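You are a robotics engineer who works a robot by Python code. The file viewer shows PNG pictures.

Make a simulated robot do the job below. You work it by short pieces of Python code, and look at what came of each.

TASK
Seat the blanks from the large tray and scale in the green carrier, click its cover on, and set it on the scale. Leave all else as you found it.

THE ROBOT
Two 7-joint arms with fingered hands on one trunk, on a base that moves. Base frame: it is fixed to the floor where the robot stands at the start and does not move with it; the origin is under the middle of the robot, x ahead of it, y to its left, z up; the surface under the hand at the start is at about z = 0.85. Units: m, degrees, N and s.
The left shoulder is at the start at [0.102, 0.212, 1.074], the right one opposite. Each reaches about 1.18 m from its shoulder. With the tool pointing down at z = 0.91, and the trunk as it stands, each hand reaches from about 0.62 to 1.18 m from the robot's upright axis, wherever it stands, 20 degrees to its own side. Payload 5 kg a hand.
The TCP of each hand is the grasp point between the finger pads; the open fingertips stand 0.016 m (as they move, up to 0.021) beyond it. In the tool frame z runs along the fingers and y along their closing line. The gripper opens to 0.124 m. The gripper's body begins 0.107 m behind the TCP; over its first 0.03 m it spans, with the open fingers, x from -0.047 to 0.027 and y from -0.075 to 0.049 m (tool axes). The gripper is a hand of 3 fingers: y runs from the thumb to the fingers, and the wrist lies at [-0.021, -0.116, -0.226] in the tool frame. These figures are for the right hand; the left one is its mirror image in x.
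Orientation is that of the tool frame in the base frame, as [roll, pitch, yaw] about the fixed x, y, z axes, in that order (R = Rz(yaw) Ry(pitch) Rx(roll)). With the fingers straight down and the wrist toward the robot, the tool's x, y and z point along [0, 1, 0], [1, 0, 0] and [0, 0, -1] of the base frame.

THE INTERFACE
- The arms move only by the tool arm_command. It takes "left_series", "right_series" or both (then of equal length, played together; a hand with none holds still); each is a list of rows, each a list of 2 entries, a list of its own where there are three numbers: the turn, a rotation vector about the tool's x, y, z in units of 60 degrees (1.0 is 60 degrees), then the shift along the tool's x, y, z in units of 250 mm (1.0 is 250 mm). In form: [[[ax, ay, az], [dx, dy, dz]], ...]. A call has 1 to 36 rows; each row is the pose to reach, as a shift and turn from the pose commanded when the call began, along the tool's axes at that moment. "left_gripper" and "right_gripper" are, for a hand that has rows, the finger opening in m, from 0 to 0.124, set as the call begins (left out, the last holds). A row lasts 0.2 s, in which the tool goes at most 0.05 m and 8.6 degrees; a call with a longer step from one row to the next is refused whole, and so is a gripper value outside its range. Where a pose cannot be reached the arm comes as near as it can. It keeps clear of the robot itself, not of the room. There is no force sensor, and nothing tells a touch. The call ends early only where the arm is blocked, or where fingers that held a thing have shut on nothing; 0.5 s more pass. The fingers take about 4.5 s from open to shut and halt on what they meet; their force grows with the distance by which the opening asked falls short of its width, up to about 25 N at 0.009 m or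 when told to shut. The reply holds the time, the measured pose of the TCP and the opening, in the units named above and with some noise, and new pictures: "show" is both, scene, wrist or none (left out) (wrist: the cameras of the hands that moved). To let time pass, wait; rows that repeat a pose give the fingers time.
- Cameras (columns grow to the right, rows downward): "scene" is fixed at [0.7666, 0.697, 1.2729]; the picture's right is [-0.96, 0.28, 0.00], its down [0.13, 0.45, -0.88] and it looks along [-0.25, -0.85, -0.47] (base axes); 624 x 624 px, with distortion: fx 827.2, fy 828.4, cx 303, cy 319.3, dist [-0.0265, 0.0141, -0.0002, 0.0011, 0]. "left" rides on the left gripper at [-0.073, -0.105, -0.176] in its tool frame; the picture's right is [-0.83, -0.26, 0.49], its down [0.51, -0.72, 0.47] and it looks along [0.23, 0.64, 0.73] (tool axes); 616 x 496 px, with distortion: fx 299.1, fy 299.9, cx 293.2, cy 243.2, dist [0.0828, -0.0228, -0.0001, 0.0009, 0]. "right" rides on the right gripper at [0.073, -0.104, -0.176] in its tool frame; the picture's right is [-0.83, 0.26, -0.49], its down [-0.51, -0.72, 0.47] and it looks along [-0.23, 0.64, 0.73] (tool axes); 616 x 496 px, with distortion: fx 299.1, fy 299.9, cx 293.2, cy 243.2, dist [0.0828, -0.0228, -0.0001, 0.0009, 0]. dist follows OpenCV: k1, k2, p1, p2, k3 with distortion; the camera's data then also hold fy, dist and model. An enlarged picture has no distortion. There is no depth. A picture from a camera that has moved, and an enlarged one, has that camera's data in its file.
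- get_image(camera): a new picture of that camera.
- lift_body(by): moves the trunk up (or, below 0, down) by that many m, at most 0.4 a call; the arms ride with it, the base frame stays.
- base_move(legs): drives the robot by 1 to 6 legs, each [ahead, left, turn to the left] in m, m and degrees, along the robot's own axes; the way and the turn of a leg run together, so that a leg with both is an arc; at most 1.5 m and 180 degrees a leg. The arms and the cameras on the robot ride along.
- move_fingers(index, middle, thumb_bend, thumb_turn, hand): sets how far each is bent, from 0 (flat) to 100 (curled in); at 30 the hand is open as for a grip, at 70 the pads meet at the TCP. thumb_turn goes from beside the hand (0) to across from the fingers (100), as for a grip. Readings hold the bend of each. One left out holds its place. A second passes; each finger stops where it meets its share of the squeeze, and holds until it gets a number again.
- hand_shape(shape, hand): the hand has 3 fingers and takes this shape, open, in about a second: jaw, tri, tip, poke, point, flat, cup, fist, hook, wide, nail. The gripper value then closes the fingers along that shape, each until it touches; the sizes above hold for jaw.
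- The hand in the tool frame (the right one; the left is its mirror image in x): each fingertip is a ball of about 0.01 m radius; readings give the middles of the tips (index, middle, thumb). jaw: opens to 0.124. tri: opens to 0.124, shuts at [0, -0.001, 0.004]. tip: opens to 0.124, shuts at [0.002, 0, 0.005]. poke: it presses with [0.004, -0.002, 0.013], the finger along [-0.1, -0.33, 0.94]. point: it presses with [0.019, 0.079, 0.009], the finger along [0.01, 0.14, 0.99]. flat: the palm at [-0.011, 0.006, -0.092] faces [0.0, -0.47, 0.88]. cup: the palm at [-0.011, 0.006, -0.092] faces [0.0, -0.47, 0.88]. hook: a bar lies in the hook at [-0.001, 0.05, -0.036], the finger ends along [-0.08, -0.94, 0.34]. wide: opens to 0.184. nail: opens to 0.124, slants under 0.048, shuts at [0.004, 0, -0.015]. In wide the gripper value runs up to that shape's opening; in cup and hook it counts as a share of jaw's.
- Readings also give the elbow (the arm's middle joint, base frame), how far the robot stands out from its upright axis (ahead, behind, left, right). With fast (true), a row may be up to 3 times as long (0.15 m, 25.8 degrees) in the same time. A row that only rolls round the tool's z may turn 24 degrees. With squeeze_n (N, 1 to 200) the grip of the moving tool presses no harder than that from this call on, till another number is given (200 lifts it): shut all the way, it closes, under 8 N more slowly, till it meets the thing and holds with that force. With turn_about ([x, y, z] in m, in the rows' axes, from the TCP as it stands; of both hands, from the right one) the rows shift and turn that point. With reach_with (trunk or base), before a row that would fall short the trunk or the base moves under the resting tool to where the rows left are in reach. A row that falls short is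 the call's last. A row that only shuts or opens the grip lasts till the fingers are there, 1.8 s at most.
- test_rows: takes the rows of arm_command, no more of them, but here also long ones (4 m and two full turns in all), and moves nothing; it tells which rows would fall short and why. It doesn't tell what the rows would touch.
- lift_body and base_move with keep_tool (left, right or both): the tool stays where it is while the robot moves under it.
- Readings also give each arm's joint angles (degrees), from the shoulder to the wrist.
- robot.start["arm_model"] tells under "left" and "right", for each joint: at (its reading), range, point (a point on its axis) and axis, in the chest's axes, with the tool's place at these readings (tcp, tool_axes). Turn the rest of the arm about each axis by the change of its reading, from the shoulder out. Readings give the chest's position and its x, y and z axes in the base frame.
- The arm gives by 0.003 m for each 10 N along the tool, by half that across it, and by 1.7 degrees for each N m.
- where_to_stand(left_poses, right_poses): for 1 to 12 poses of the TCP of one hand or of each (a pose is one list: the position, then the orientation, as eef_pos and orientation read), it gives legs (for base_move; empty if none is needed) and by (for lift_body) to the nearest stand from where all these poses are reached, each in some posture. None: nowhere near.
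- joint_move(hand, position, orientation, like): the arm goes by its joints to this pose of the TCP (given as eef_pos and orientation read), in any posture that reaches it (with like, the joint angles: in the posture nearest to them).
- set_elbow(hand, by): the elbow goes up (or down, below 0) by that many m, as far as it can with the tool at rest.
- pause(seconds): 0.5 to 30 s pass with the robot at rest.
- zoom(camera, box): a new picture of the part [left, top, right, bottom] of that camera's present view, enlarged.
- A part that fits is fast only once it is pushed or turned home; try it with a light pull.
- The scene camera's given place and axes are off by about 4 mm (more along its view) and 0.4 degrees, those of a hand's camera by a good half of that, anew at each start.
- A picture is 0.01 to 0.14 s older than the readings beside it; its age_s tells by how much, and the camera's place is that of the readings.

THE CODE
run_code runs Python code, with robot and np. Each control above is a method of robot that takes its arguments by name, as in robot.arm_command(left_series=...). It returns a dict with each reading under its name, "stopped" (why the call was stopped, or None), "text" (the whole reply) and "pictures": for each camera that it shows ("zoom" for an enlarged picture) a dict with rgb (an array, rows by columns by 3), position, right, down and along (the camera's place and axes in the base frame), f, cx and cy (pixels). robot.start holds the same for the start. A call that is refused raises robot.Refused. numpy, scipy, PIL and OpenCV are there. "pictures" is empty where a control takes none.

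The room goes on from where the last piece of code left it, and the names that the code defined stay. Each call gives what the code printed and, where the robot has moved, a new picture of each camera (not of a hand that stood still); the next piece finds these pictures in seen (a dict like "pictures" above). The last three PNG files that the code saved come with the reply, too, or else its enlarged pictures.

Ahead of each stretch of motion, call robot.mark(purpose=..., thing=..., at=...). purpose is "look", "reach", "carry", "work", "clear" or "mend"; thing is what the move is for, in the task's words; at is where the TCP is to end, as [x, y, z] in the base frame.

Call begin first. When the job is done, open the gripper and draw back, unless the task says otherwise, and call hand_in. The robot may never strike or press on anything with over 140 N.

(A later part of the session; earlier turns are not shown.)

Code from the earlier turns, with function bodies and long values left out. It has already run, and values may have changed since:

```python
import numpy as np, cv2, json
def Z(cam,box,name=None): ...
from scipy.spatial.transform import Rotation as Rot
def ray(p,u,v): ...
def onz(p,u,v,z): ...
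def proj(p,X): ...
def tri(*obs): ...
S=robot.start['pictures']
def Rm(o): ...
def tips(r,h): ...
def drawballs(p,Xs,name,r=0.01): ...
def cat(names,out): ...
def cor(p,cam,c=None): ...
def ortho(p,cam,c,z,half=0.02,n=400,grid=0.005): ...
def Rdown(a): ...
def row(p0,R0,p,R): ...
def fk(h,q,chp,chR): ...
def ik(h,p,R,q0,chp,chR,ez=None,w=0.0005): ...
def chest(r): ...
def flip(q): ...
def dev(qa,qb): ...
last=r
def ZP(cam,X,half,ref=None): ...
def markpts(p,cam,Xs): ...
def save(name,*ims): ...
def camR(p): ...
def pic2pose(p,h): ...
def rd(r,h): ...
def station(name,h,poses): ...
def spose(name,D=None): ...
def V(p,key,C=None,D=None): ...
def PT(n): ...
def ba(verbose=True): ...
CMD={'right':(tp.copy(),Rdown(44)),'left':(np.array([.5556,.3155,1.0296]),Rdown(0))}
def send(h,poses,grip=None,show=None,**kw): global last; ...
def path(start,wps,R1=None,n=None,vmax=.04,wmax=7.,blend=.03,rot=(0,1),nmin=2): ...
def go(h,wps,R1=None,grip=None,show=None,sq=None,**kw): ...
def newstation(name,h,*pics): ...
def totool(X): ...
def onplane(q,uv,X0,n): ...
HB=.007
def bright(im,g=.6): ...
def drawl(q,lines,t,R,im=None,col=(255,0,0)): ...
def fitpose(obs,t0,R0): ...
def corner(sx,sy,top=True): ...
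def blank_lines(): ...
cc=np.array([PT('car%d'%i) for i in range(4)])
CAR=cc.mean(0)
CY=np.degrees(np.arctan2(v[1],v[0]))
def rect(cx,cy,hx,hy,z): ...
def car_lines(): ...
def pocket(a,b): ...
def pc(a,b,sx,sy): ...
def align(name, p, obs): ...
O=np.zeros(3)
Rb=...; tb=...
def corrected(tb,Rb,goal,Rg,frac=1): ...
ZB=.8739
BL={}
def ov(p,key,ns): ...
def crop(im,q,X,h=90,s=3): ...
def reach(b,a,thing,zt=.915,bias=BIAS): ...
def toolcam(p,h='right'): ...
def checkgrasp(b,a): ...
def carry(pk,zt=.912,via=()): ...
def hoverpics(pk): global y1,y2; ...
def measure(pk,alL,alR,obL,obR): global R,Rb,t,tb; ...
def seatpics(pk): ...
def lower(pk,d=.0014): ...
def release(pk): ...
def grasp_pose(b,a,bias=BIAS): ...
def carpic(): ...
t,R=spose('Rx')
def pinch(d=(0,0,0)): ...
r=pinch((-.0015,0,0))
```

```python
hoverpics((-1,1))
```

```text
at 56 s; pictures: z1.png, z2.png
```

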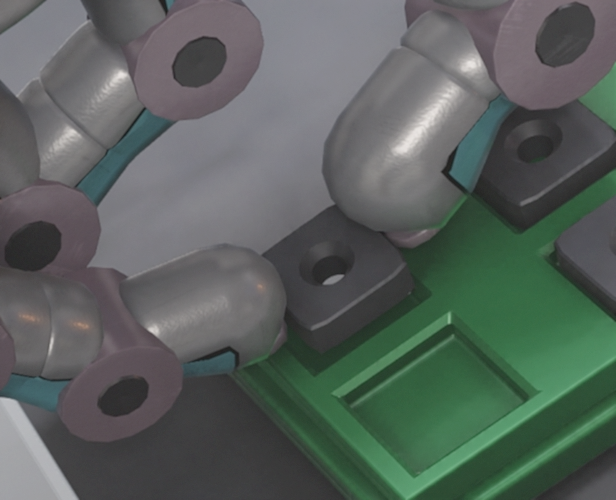

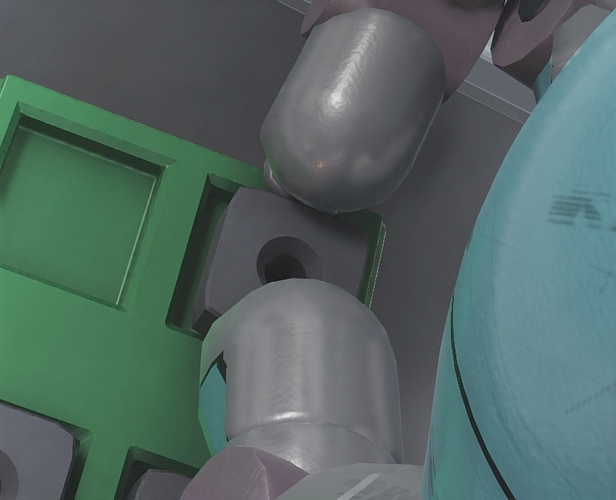

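```python
measure((-1,1),[(pc(1,1,-1,1),(329,393)),(pc(1,1,-1,-1),(450,311)),(pc(1,1,1,-1),(540,394)),(pc(1,1,1,1),(415,477)),(pc(-1,1,1,-1),(433,295)),(pc(-1,1,1,1),(316,377)),(pc(1,0,-1,1),(537,251))],
 [(pc(1,1,1,1),(18,101)),(pc(1,1,-1,1),(177,161)),(pc(1,1,-1,-1),(129,314)),(pc(-1,1,1,1),(208,173)),(pc(-1,1,1,-1),(163,325)),(pc(1,0,-1,1),(93,431)),(pc(-1,0,1,1),(130,446)),(cc[2],(7,74)),(cc[3],(382,214))],
 [(O,(327,263)),(corner(1,1),(315,328)),(corner(1,1,0),(322,354)),(corner(1,-1),(407,263)),(corner(1,-1,0),(414,288)),(corner(-1,-1),(334,205))],
 [(corner(1,1),(241,187)),(corner(-1,1),(367,233)),(corner(1,-1),(206,309)),(corner(1,-1,0),(192,327)),(O,(289,267))])
```

```text
R13 [0.7248 0.1821 0.8633] -cmd [0.7513 0.0872 1.0956] [-176.6141  -10.5996 -178.3385]
L1 shift [-1.0646 -0.0404 -0.677 ] res [0.35 0.19 0.19 0.23 0.17 0.27 0.19]
R13 shift [-0.2787  0.2842 -0.0184] res [0.09 0.24 0.07 0.08 0.19 0.06 0.19 0.07 0.27]
res mm [0.33 0.5  0.09 0.25 0.09 0.78 0.33 0.46 0.39 0.27 0.2 ]
in hand [ 0.005  -0.0019 -0.0081] [ -3.1537 -10.4914  -4.8491]
vs pocket [-1.1042 -0.9148  0.5846] [-0.7296  0.3654 -1.2743]
at 56 s; pictures: z1.png
```

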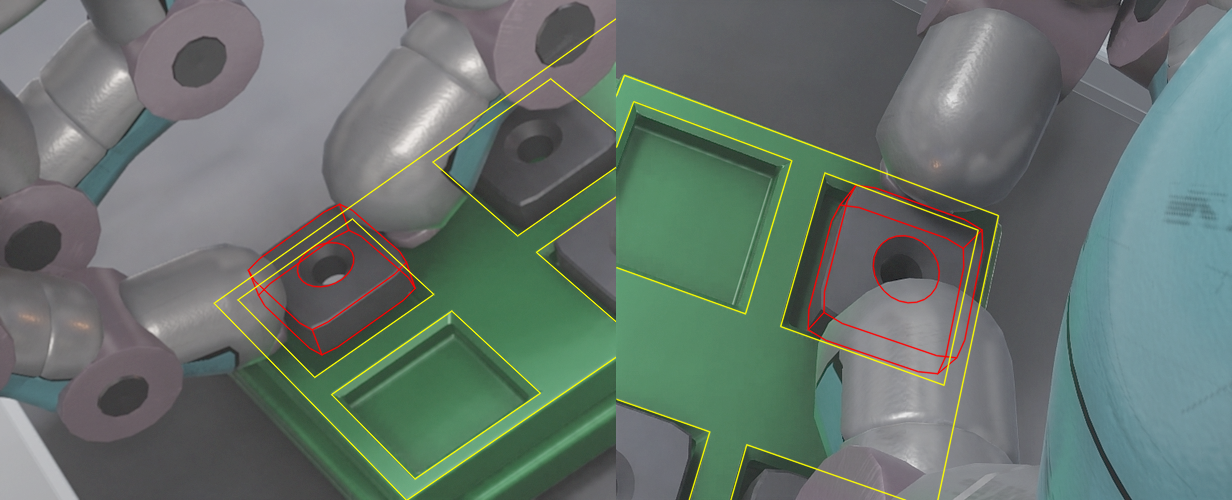

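```python
def nudge(dx,dy,dz=0):
    p,Rc=CMD['right'];return send('right',[(p+Rdown(CY)@[dx,dy,dz],Rc)])
nudge(.0012,.0007);seatpics((-1,1))
```

```text
t=56.6 cmd [0.7228 0.1826 0.8622] err [ 0.8 -0.7  0.8] fk [ 1.5  0.2 -0. ] [-176.6, -10.5, -178.3] w 0.0111 tips [[0.0062, 0.014, -0.0138], [-0.0112, -0.0033, -0.069], [0.0025, -0.0194, -0.0163]] q [102.5, 9.1, -101.6, 64.5, 119.6, -54.9, -46.2] el [0.5302, -0.2529, 1.2098]
at 57 s; pictures: scene, z1.png
```

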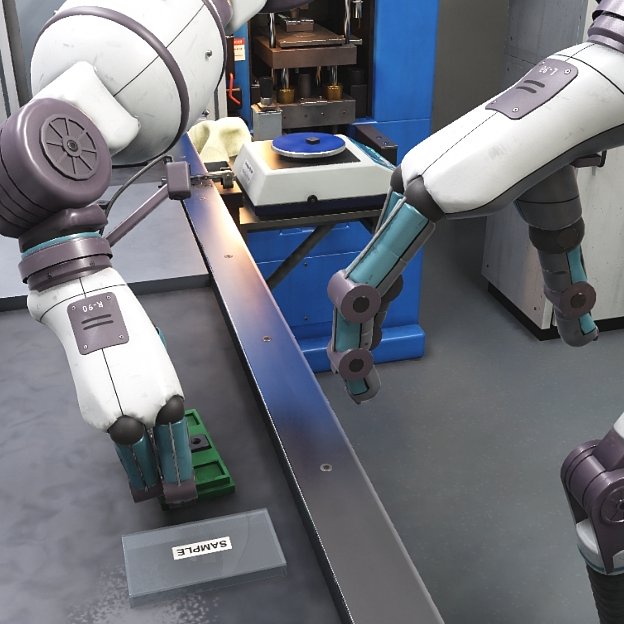

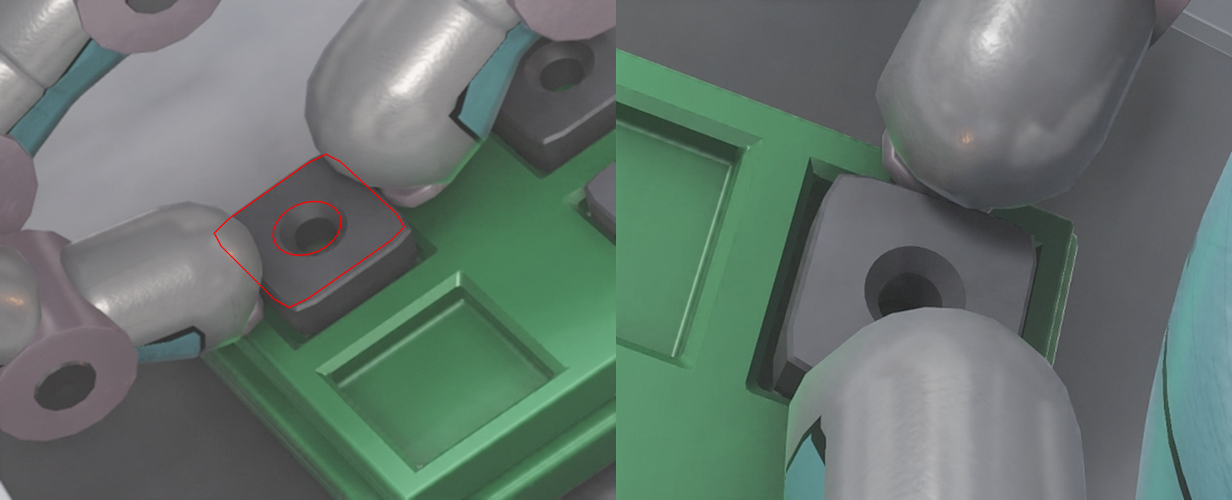

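```python
release((-1,1))
```

```text
t=58.0 cmd [0.7228 0.1826 0.8622] err [ 0.8 -0.5  1. ] fk [1.2 0.4 0.2] [-176.6, -10.5, -178.3] w 0.0215 tips [[0.0056, 0.0213, -0.0137], [-0.0113, -0.0043, -0.0572], [0.0033, -0.022, -0.0166]] q [102.5, 9.1, -101.6, 64.5, 119.7, -54.9, -46.2] el [0.5302, -0.2529, 1.2098]
at 58 s; pictures: scene, right, z1.png
```

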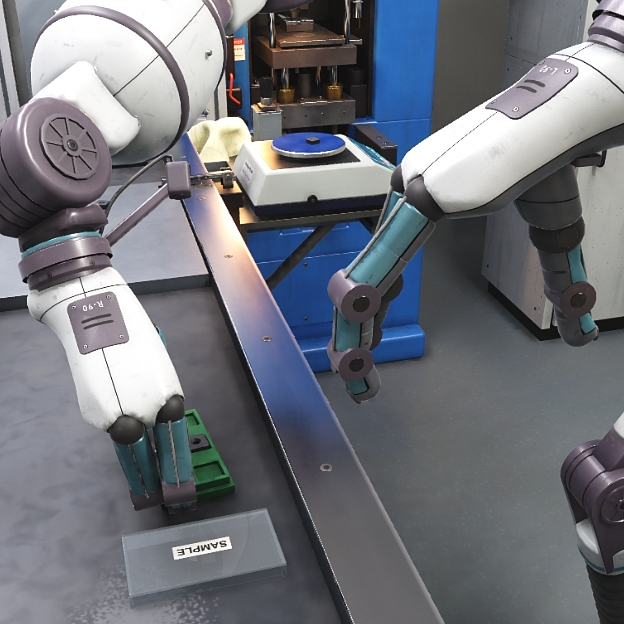

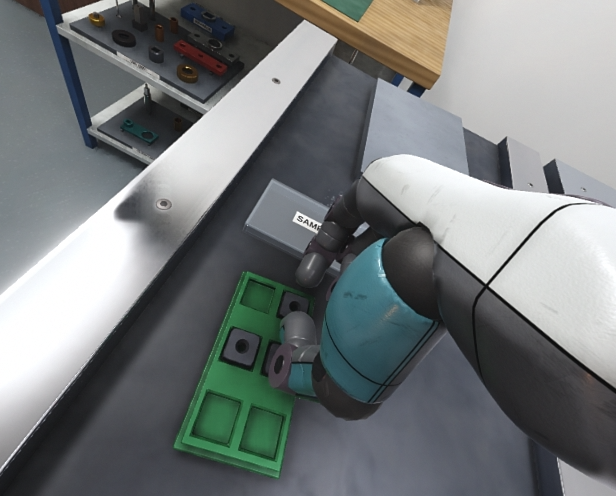

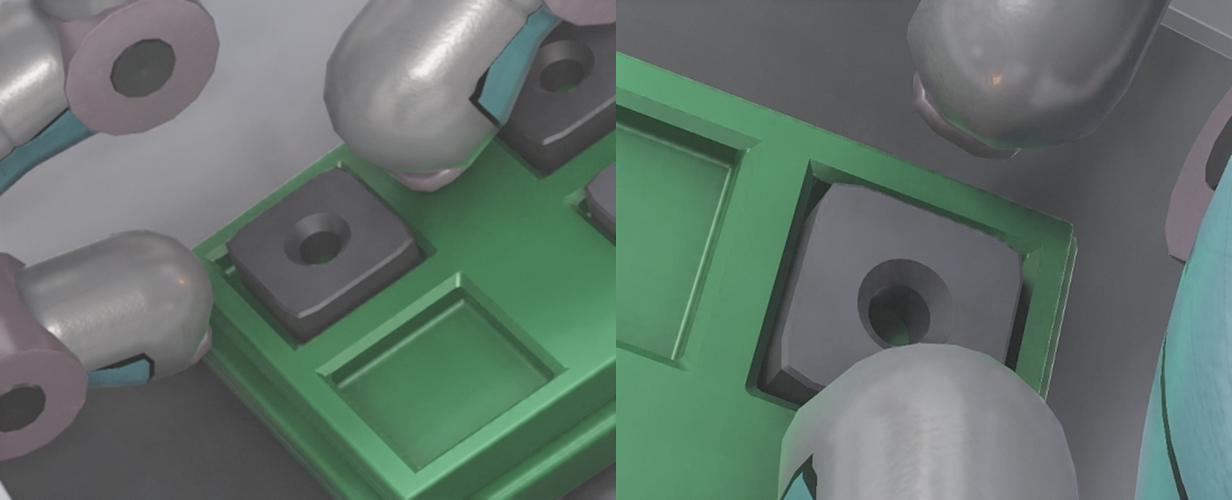

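```python
GX=.0038
reach(BL['b4'][0]*[1,1,0]+[0,0,ZB],92,'blank on the large tray',bias=np.array([-.0009,.0006,0.]));checkgrasp(BL['b4'][0],92);carpic();
```

```text
every row is in reach
right fingertips at the last pose, as now bent (base frame): [[0.801, -0.34, 0.878], [0.818, -0.366, 0.922], [0.802, -0.383, 0.881]]
t=62.3 cmd [ 0.8057 -0.3612  0.8639] err [ 0.3 -0.1  0.3] fk [ 1.1 -0.2  1.3] [179.2, -0.1, 178.8] w 0.0281 tips [[0.0036, 0.025, -0.0145], [-0.0118, -0.0044, -0.0574], [0.0032, -0.0246, -0.0179]] q [98.8, 46.5, -93.6, 58.0, 129.0, -69.5, -89.8] el [0.3995, -0.5349, 1.2106]
at 62 s; pictures: scene, right, z1.png, z2.png
```

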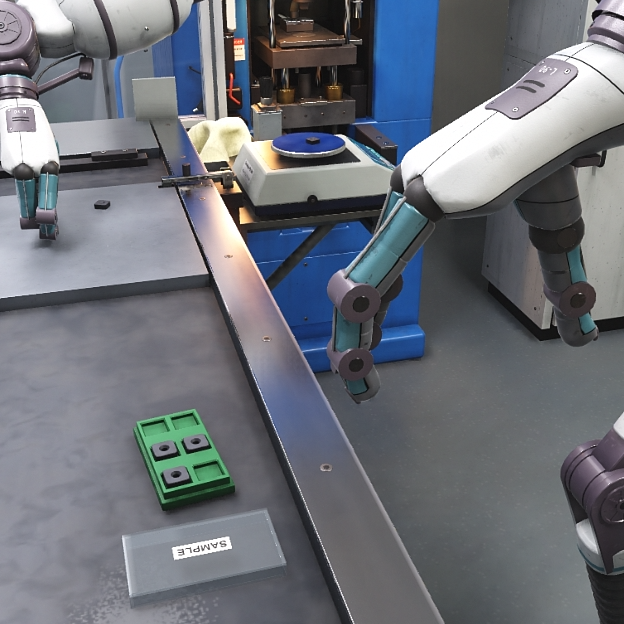

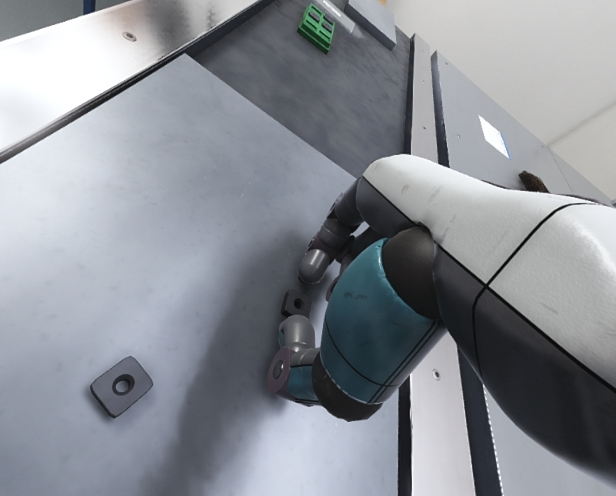

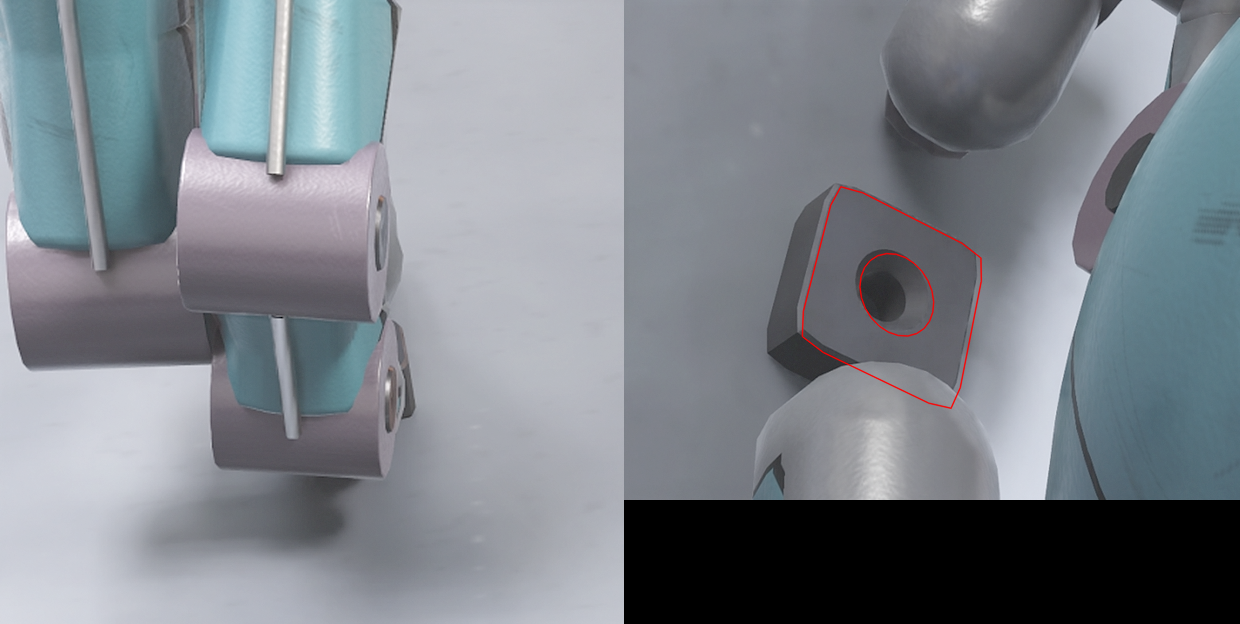

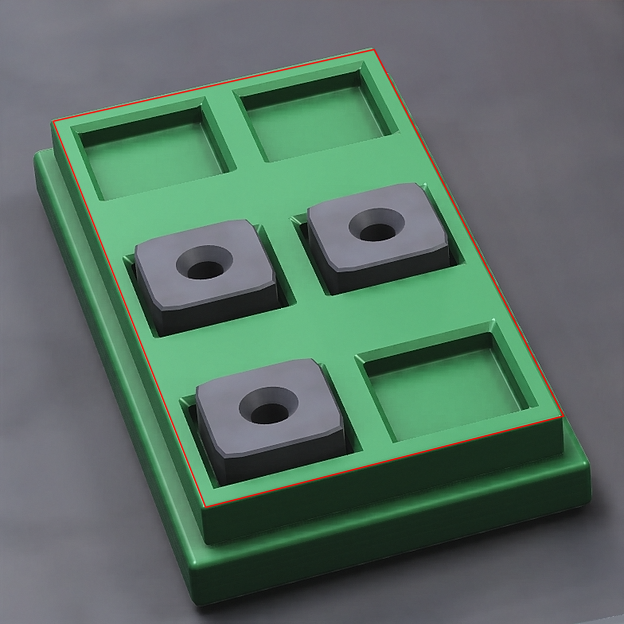

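```python
CAR=CAR+[.0003,0,0];cc=cc+[.0003,0,0]
IT=np.array([.0045,-.0019,-.0072]);IR=Rot.from_euler('xyz',[-1.7,-11.5,-3.2],degrees=True).as_matrix()
def carry(pk,zt=.912,via=(),rot=(.06,.9)):
    c,Rc=CMD['right']
    Rt=Rdown(CY)@IR.T;tgt=pocket(*pk)+[0,0,HB+.010]-Rt@IT-[.0004,0,.0004]
    robot.mark(purpose='carry',thing='blank',at=list(map(float,tgt-[0,0,.011])))
    o=[(c+[0,0,z],Rc) for z in (.003,.009)]
    o+=path(o[-1],[[c[0],c[1],zt],*via,[tgt[0],tgt[1],.912],tgt],Rt,vmax=.036,rot=rot,blend=.03)
    tr=robot.test_rows(right_series=[row(*CMD['right'],*x) for x in o[:36]]);assert 'every row' in tr['text'],tr['text']
    if len(o)>36: send('right',o[:36]);o=o[36:]
    return send('right',o)
def pinch(d=(0,0,0)):
    p,Rc=CMD['right'];p=p+Rc@np.array(d)
    return send('right',[(p,Rc)]*(4 if any(d) else 1),grip=0,squeeze_n=5)
r=pinch((0,0,.0006));assert r['right_grip_width']>.005 and r['right_grip_width']<.016
carry((1,1));hoverpics((1,1))
```

```text
t=64.2 cmd [ 0.8057 -0.3612  0.8633] err [0.1 0.1 0.7] fk [ 0.  -0.6  0.6] [179.2, -0.1, 178.8] w 0.0106 tips [[0.0061, 0.0138, -0.0141], [-0.0126, -0.005, -0.0671], [0.0034, -0.0195, -0.0174]] q [98.7, 46.5, -93.6, 58.0, 128.9, -69.5, -89.8] el [0.3995, -0.5349, 1.2106]
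t=69.5 cmd [0.6971 0.1809 0.8744] err [-0.6  1.  -0. ] fk [ 0.   0.4 -0.2] [-177.8, -11.3, -177.8] w 0.0097 tips [[0.0061, 0.0138, -0.0141], [-0.0114, -0.0041, -0.068], [0.0034, -0.0193, -0.0153]] q [103.7, 11.7, -102.4, 70.8, 120.2, -52.8, -43.7] el [0.5258, -0.2767, 1.2155]
at 69 s; pictures: scene, right, z1.png, z2.png
```

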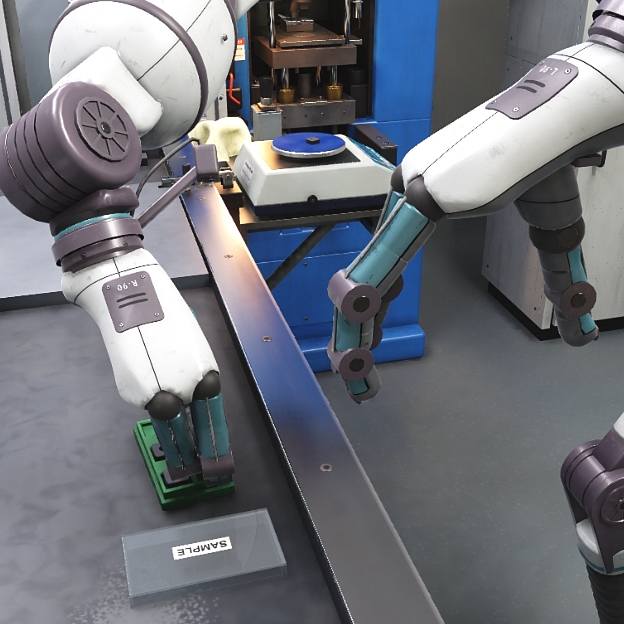

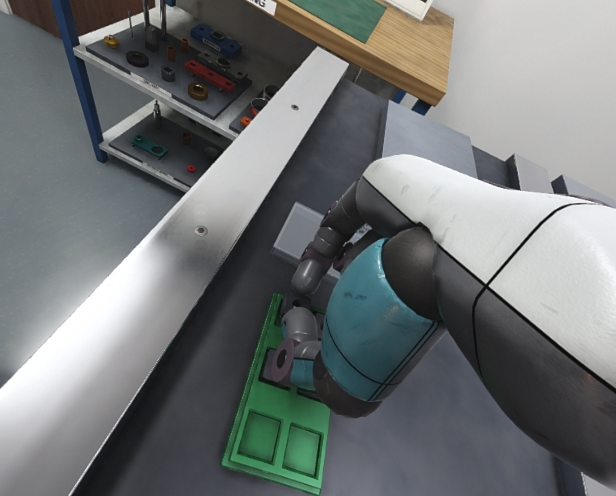

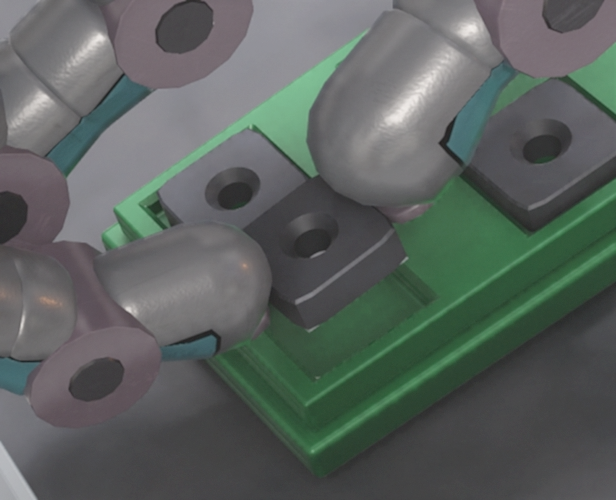

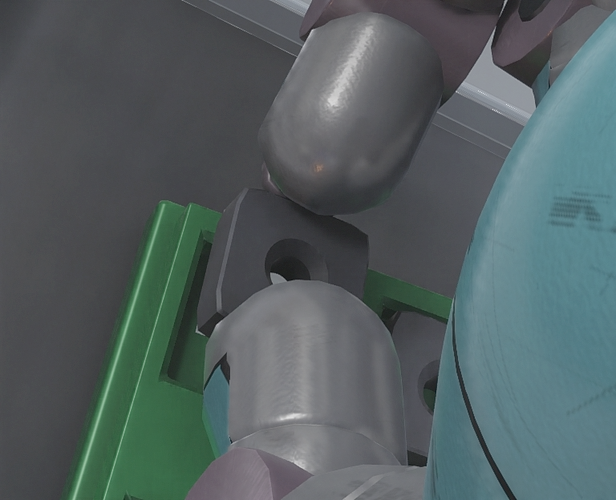

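```python
measure((1,1),[(pc(1,1,1,-1),(439,298)),(pc(1,1,1,1),(314,380)),(pc(-1,1,-1,1),(138,203)),(cc[3],(113,208)),(cc[2],(307,405)),(pc(1,0,1,1),(531,234)),(pc(-1,1,-1,-1),(252,125))],
 [(cc[2],(191,203)),(pc(1,1,1,1),(202,229)),(pc(1,1,1,-1),(158,378)),(pc(-1,1,1,1),(384,293)),(pc(1,0,1,1),(125,494))],
 [(O,(310,235)),(corner(1,1),(298,303)),(corner(1,1,0),(305,329)),(corner(1,-1),(398,233)),(corner(1,-1,0),(406,258)),(corner(-1,-1),(319,173))],
 [(corner(1,1),(246,187)),(corner(-1,1),(369,236)),(corner(1,-1),(216,309)),(corner(1,-1,0),(197,329)),(O,(297,270))])
```

```text
R14 [0.6962 0.1812 0.8743] -cmd [-0.8925  0.29   -0.0725] [-177.7966  -11.3767 -177.8035]
L1 shift [-0.9162  0.3203 -0.511 ] res [0.25 0.42 0.1  0.14 0.13 0.43 0.39]
R14 shift [-0.0753  0.5536 -0.4286] res [0.16 0.06 0.15 0.39 0.15]
res mm [0.19 0.39 0.39 0.41 0.19 0.57 0.15 0.37 0.35 0.14 0.03]
in hand [ 0.0045 -0.0022 -0.0089] [-1.3344 -7.5099 -4.9649]
vs pocket [  1.428    0.6972 -10.792 ] [-0.1581  4.0158 -1.6515]
at 69 s; pictures: z1.png
```

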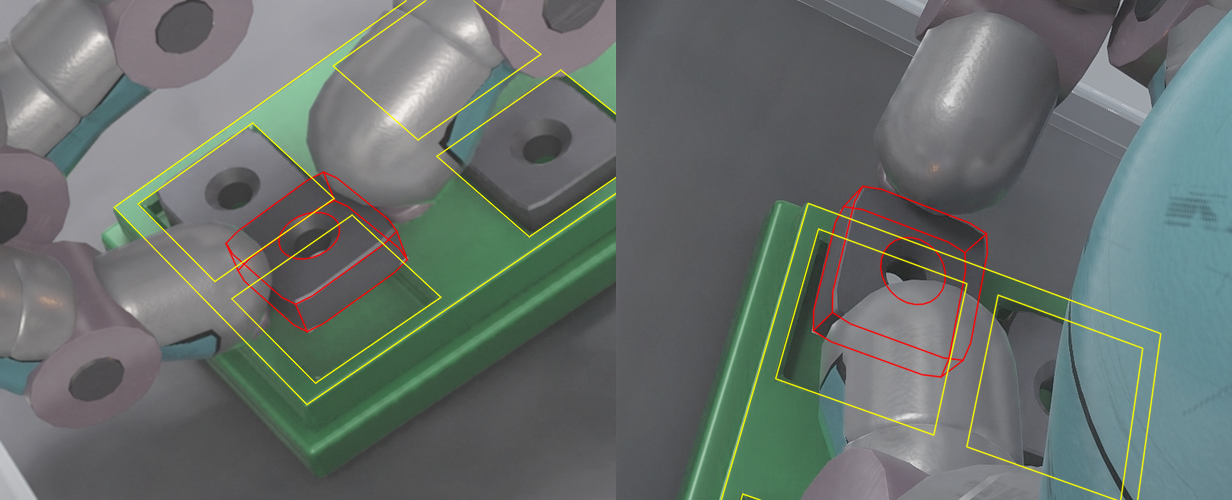

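```python
lower((1,1),.0007)
```

```text
t=70.4 cmd [0.6988 0.1802 0.8632] err [-0.1 -0.7 -0.1] fk [ 0.5  0.  -0.5] [-177.7, -7.4, -179.4] w 0.0097 tips [[0.0061, 0.0138, -0.0141], [-0.0114, -0.0041, -0.068], [0.0034, -0.0193, -0.0153]] q [104.1, 12.9, -104.0, 74.2, 115.9, -47.5, -40.7] el [0.5275, -0.2876, 1.2192]
at 70 s; pictures: scene, right, z1.png
```

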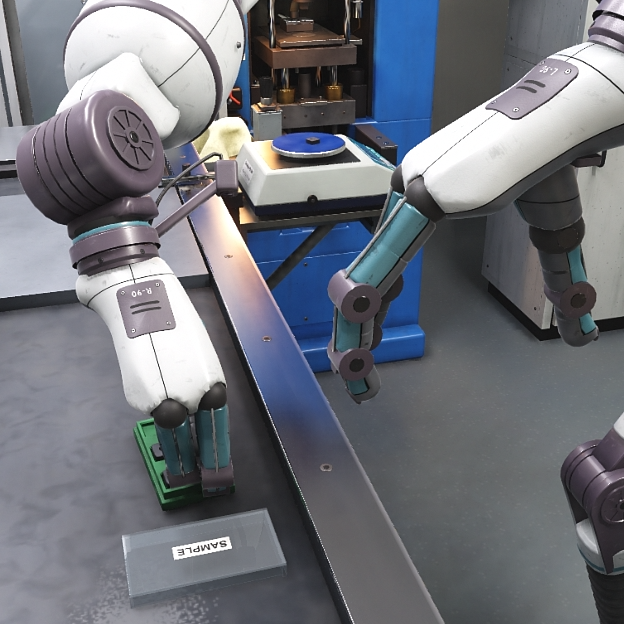

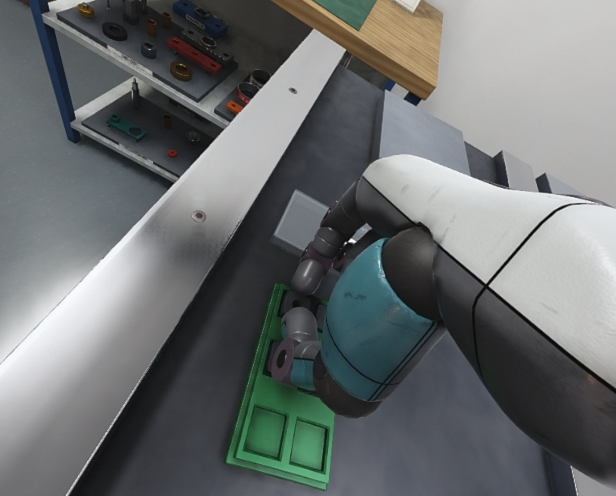

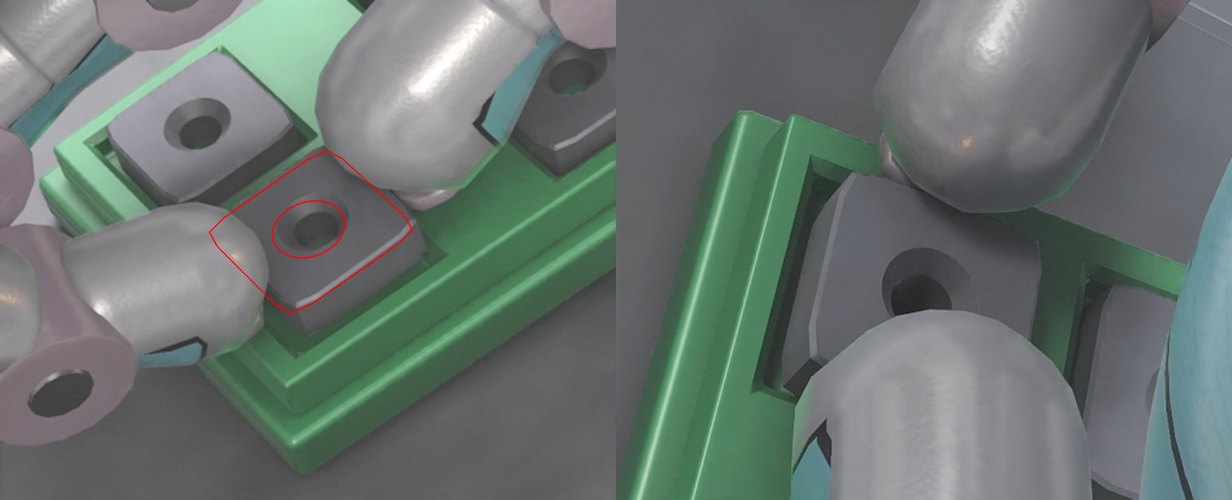

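```python
release((1,1))
```

```text
t=71.7 cmd [0.6988 0.1802 0.8632] err [-0.3 -0.8  0.1] fk [ 0.1  0.1 -0.1] [-177.9, -7.4, -179.4] w 0.0214 tips [[0.0052, 0.0204, -0.0145], [-0.0119, -0.0041, -0.0565], [0.0028, -0.0223, -0.0165]] q [104.1, 12.9, -104.0, 74.2, 116.0, -47.5, -40.7] el [0.5275, -0.2876, 1.2192]
at 72 s; pictures: scene, right, z1.png
```

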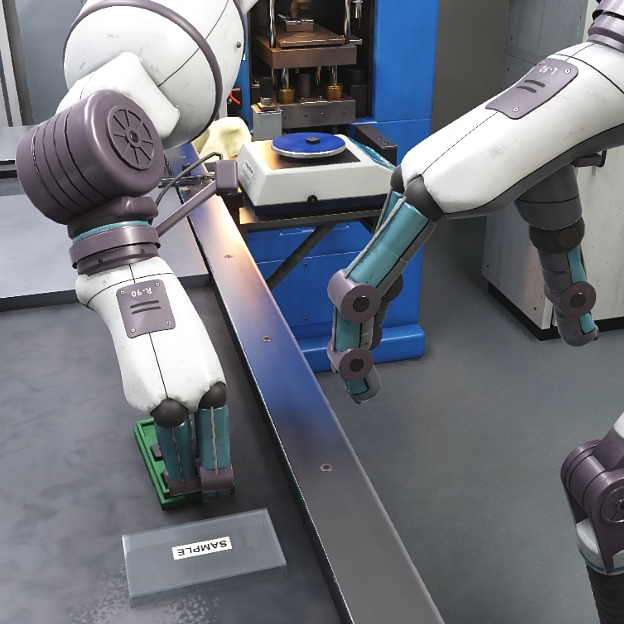

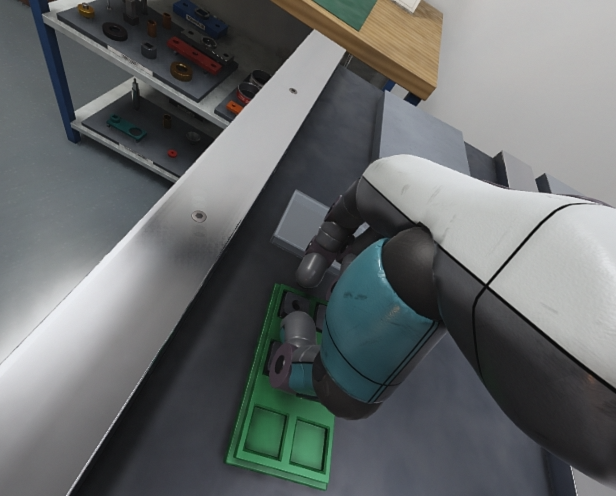

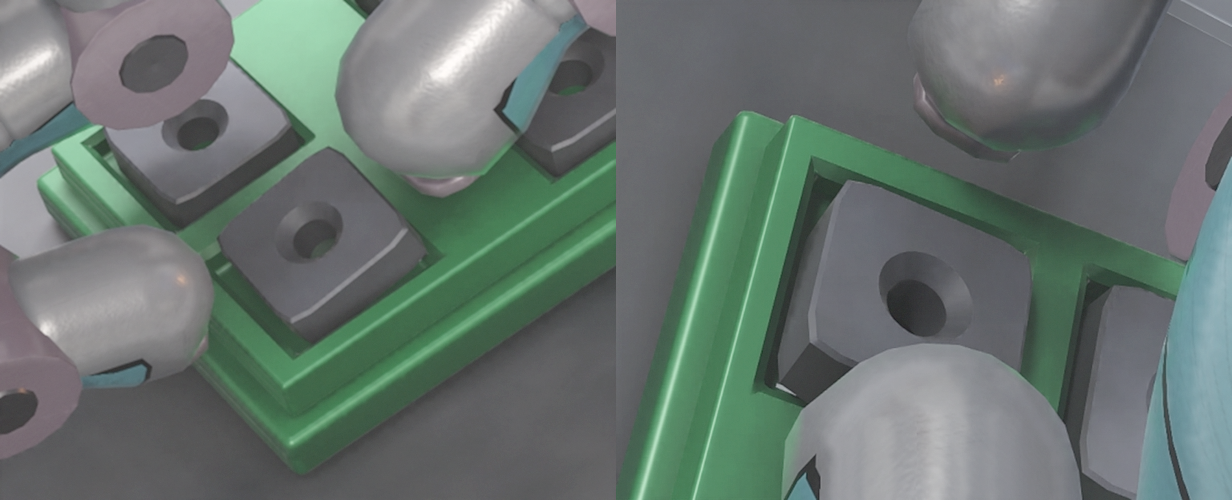

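```python
y1=ZP('left',pocket(1,1),30,S['left']);y2=Z('right',[262,270,332,330])
save('z1.png',bright(y1['rgb'],.7));save('z2.png',bright(y2['rgb'],.7))
```

```text
at 72 s; pictures: z1.png, z2.png
```

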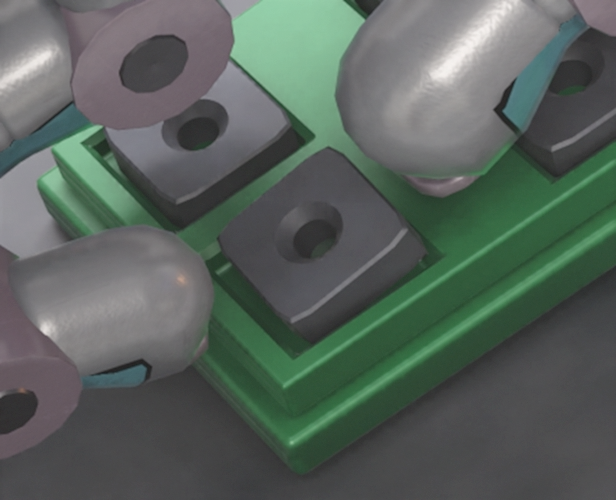

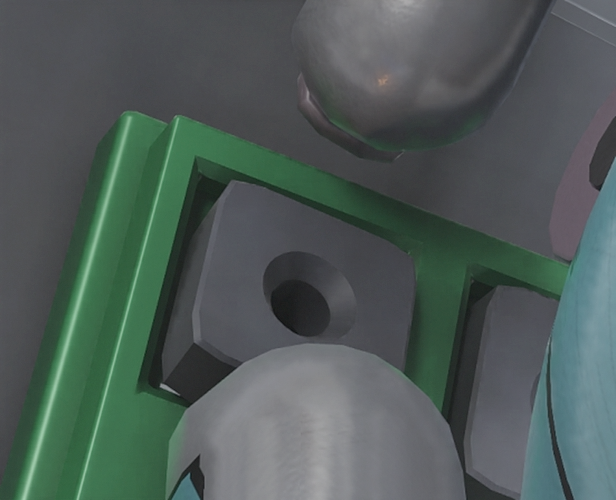

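```python
measure((1,1),[(pc(1,1,1,-1),(446,258)),(pc(1,1,1,1),(294,359)),(pc(-1,1,-1,1),(79,141)),(cc[3],(51,147)),(cc[2],(284,389)),(pc(1,0,1,1),(556,181)),(pc(-1,1,1,-1),(317,137))],
 [(cc[2],(176,115)),(pc(1,1,1,1),(194,154)),(pc(1,1,1,-1),(135,390)),(pc(-1,1,1,1),(468,263)),(pc(1,1,-1,1),(424,242))],
 [(O,(309,232)),(corner(1,1),(293,323)),(corner(1,1,0),(309,344)),(corner(1,-1),(408,231)),(corner(1,-1,0),(426,253)),(corner(-1,-1),(329,148)),(corner(-1,1),(217,239))],
 [(corner(1,1),(232,181)),(corner(-1,1),(414,257)),(corner(1,-1),(196,343)),(corner(1,-1,0),(161,382)),(O,(309,295))])
print([ (tb+Rb@corner(a,b,0)-pocket(1,1))@Rdown(CY)*1e3 for a,b in[(1,1),(1,-1),(-1,-1),(-1,1)]])
print((t+np.array(last['right_fingertips'])@R.T-pocket(1,1))@Rdown(CY)*1e3)
```

```text
R15 [0.6983 0.1795 0.8633] -cmd [-0.4838 -0.6629  0.1205] [-177.9067   -7.4166 -179.3593]
L1 shift [-0.2676  0.0424 -1.1751] res [0.23 0.14 0.29 0.1  0.34 0.34 0.08]
R15 shift [-0.0687  0.6471 -0.2481] res [0.14 0.19 0.09 0.17 0.25]
res mm [0.11 0.28 0.34 0.15 0.22 0.2  0.2  0.24 0.07 0.17 0.2  0.11]
in hand [ 0.0042 -0.0014 -0.007 ] [ 9.7925 -7.0952 -1.9783]
vs pocket [-0.2599 -1.5434  2.1027] [11.6116  0.3927  2.9042]
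[array([7.7713, 7.1517, 3.7456]), array([ 8.5868, -9.3823,  0.3441]), array([ -8.2911, -10.2385,   0.4599]), array([-9.1066,  6.2955,  3.8614])]
[[ -2.2141  21.802  -11.5565]
 [-22.5645  -3.0647 -51.8574]
 [ -1.2369 -20.8797 -14.7753]]
at 72 s; pictures: z1.png
```

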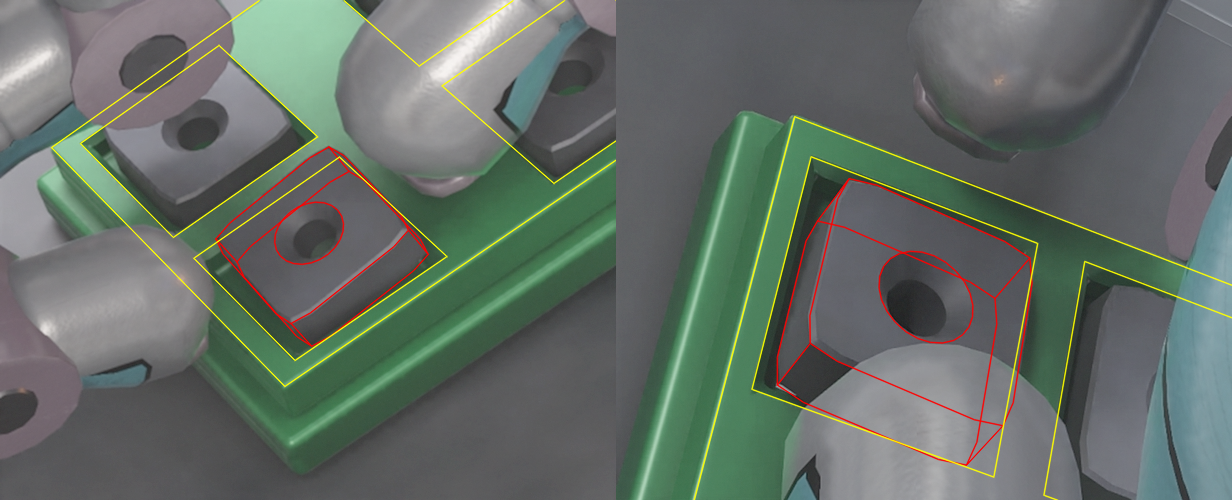

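```python
p,Rc=CMD['right']
robot.mark(purpose='mend',thing='blank',at=list(map(float,p+Rdown(CY)@[0,.005,0])))
send('right',[(p+Rdown(CY)@[0,d,0],Rc) for d in (.002,.0036,.005)])
y1=ZP('left',pocket(1,1),30,S['left']);y2=Z('right',[262,270,332,330])
save('z1.png',bright(y1['rgb'],.7),bright(y2['rgb'],.7))
```

```text
t=72.6 cmd [0.6983 0.1852 0.8632] err [-0.6  0.  -0.1] fk [-0.2 -0.1 -0.4] [-177.9, -7.4, -179.4] w 0.0219 tips [[0.0052, 0.0204, -0.0145], [-0.0119, -0.0041, -0.0565], [0.0026, -0.022, -0.0162]] q [104.0, 12.4, -103.9, 73.9, 115.8, -47.5, -40.5] el [0.5246, -0.2813, 1.2174]
at 73 s; pictures: scene, right, z1.png
```

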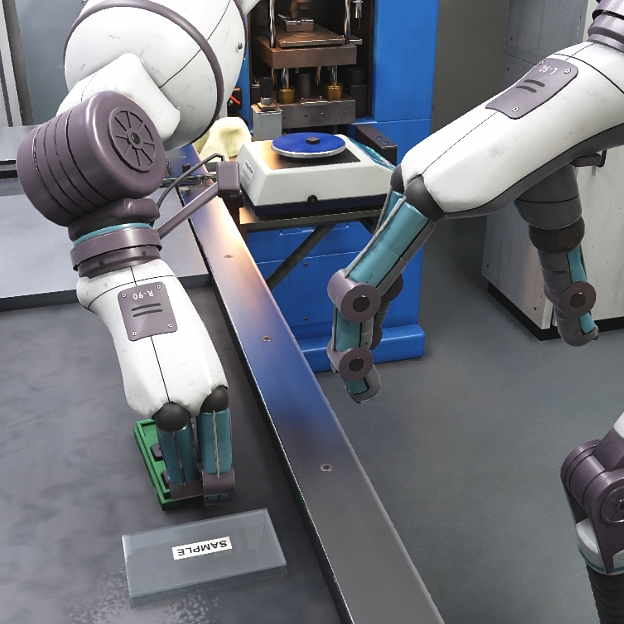

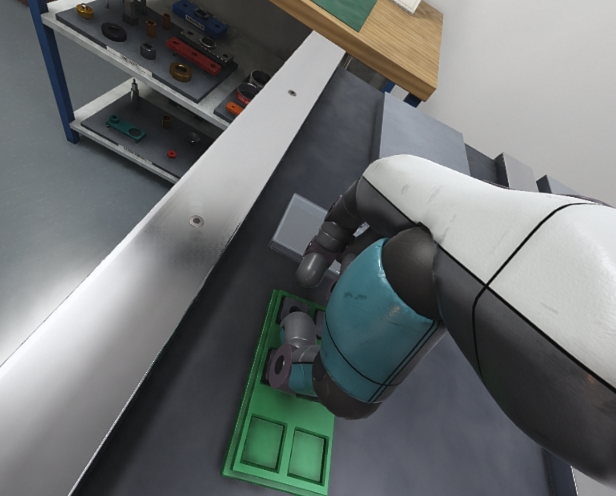

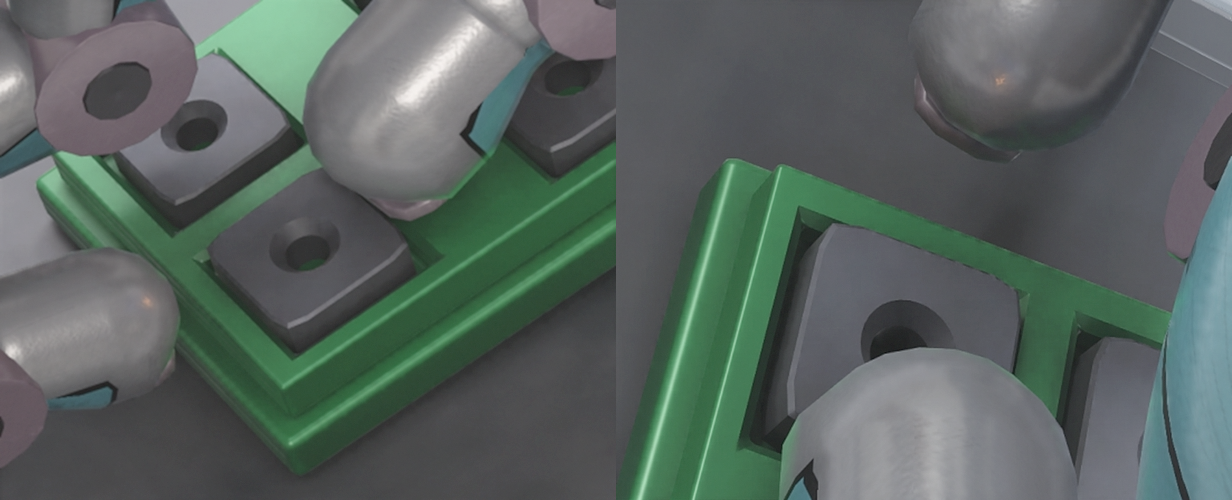

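```python
reach(BL['b5'][0]*[1,1,0]+[0,0,ZB],65.5,'blank on the large tray',bias=np.array([-.0007,.0004,0.0004]));checkgrasp(BL['b5'][0],65.5);carpic();
```

```text
every row is in reach
right fingertips at the last pose, as now bent (base frame): [[0.739, -0.419, 0.879], [0.743, -0.449, 0.921], [0.722, -0.458, 0.879]]
t=77.2 cmd [ 0.7347 -0.4393  0.8635] err [-0.1 -0.4  0.4] fk [-0.3 -0.7  0.2] [179.2, 0.0, 152.6] w 0.0285 tips [[0.0039, 0.0243, -0.0147], [-0.0119, -0.0041, -0.0565], [0.0024, -0.0253, -0.0159]] q [101.9, 64.5, -101.3, 79.1, 126.9, -47.9, -67.9] el [0.29, -0.6295, 1.2431]
at 77 s; pictures: scene, right, z1.png, z2.png
```

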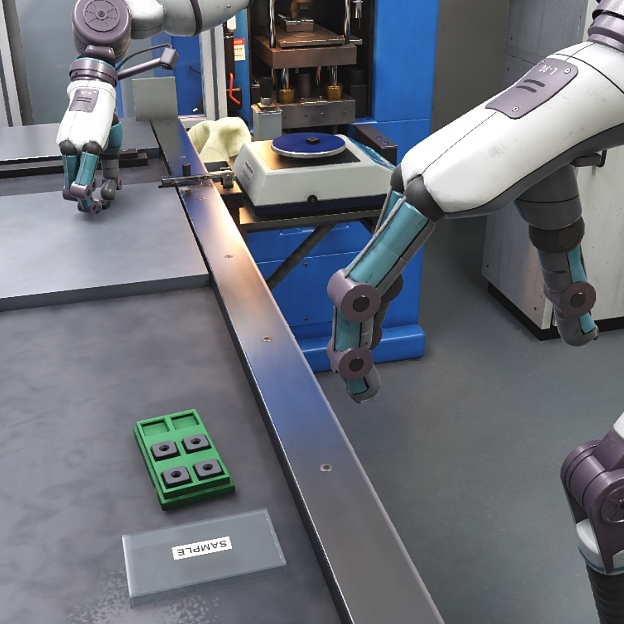

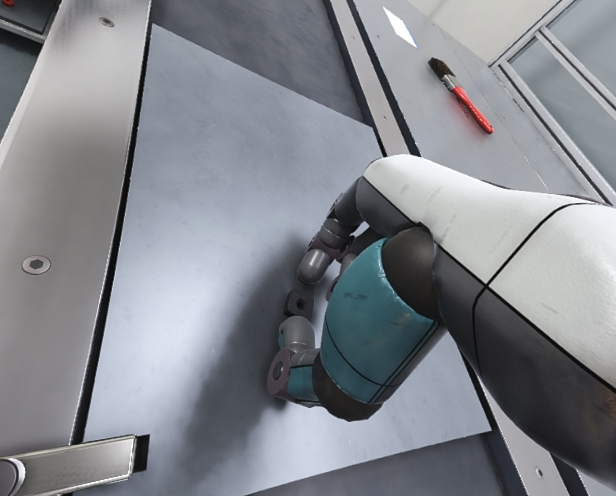

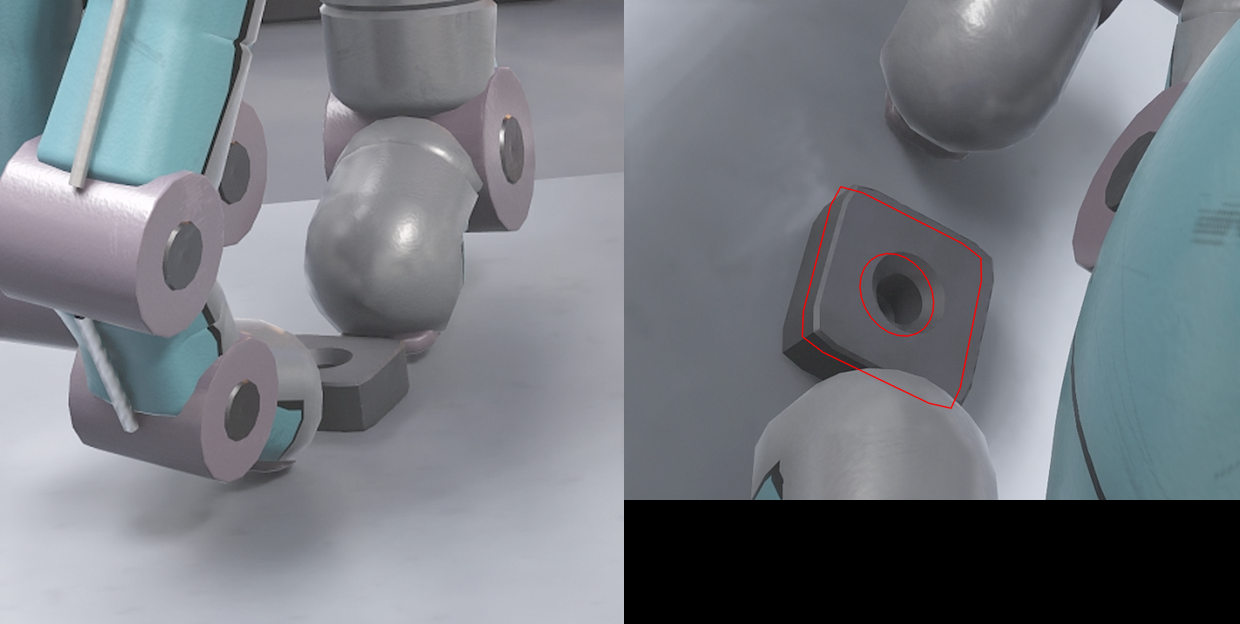

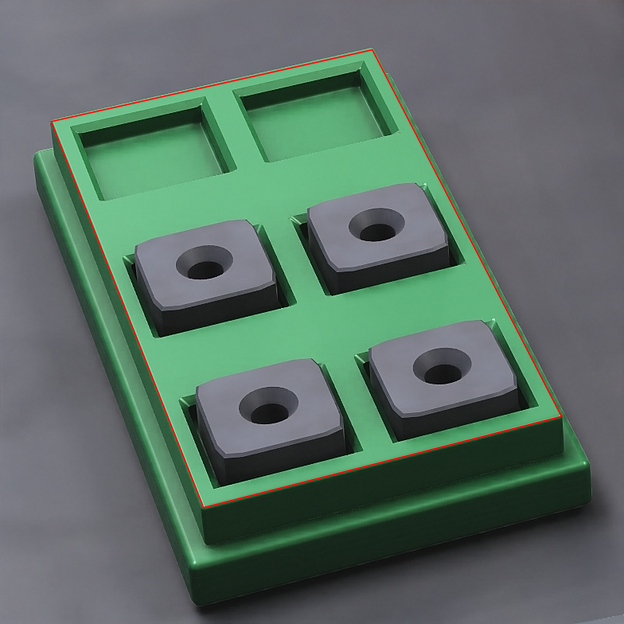

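```python
IR=Rot.from_euler('xyz',[-1.2,-9.5,-3.4],degrees=True).as_matrix();IT=np.array([.0045,-.0019,-.0078])
r=pinch((-.0007,0,.0002));assert r['right_grip_width']>.005 and r['right_grip_width']<.016
carry((-1,-1));hoverpics((-1,-1))
```

```text
t=79.0 cmd [ 0.7353 -0.4396  0.8633] err [-0.3  0.2  1.8] fk [-0.1 -0.6  1.2] [179.2, 0.1, 152.6] w 0.0106 tips [[0.0064, 0.0138, -0.0144], [-0.0123, -0.005, -0.0658], [0.003, -0.0185, -0.0157]] q [101.9, 64.4, -101.2, 78.9, 126.9, -48.1, -67.9] el [0.2914, -0.6243, 1.2443]
t=84.3 cmd [0.7301 0.1121 0.8739] err [-0.5  1.  -0.2] fk [-0.   0.1 -0.1] [-178.5, -9.3, -178.0] w 0.0098 tips [[0.0064, 0.0138, -0.0144], [-0.0116, -0.0036, -0.069], [0.003, -0.0185, -0.0157]] q [104.4, 17.3, -103.0, 71.1, 122.5, -53.2, -50.3] el [0.5159, -0.3237, 1.2227]
at 84 s; pictures: scene, right, z1.png, z2.png
```

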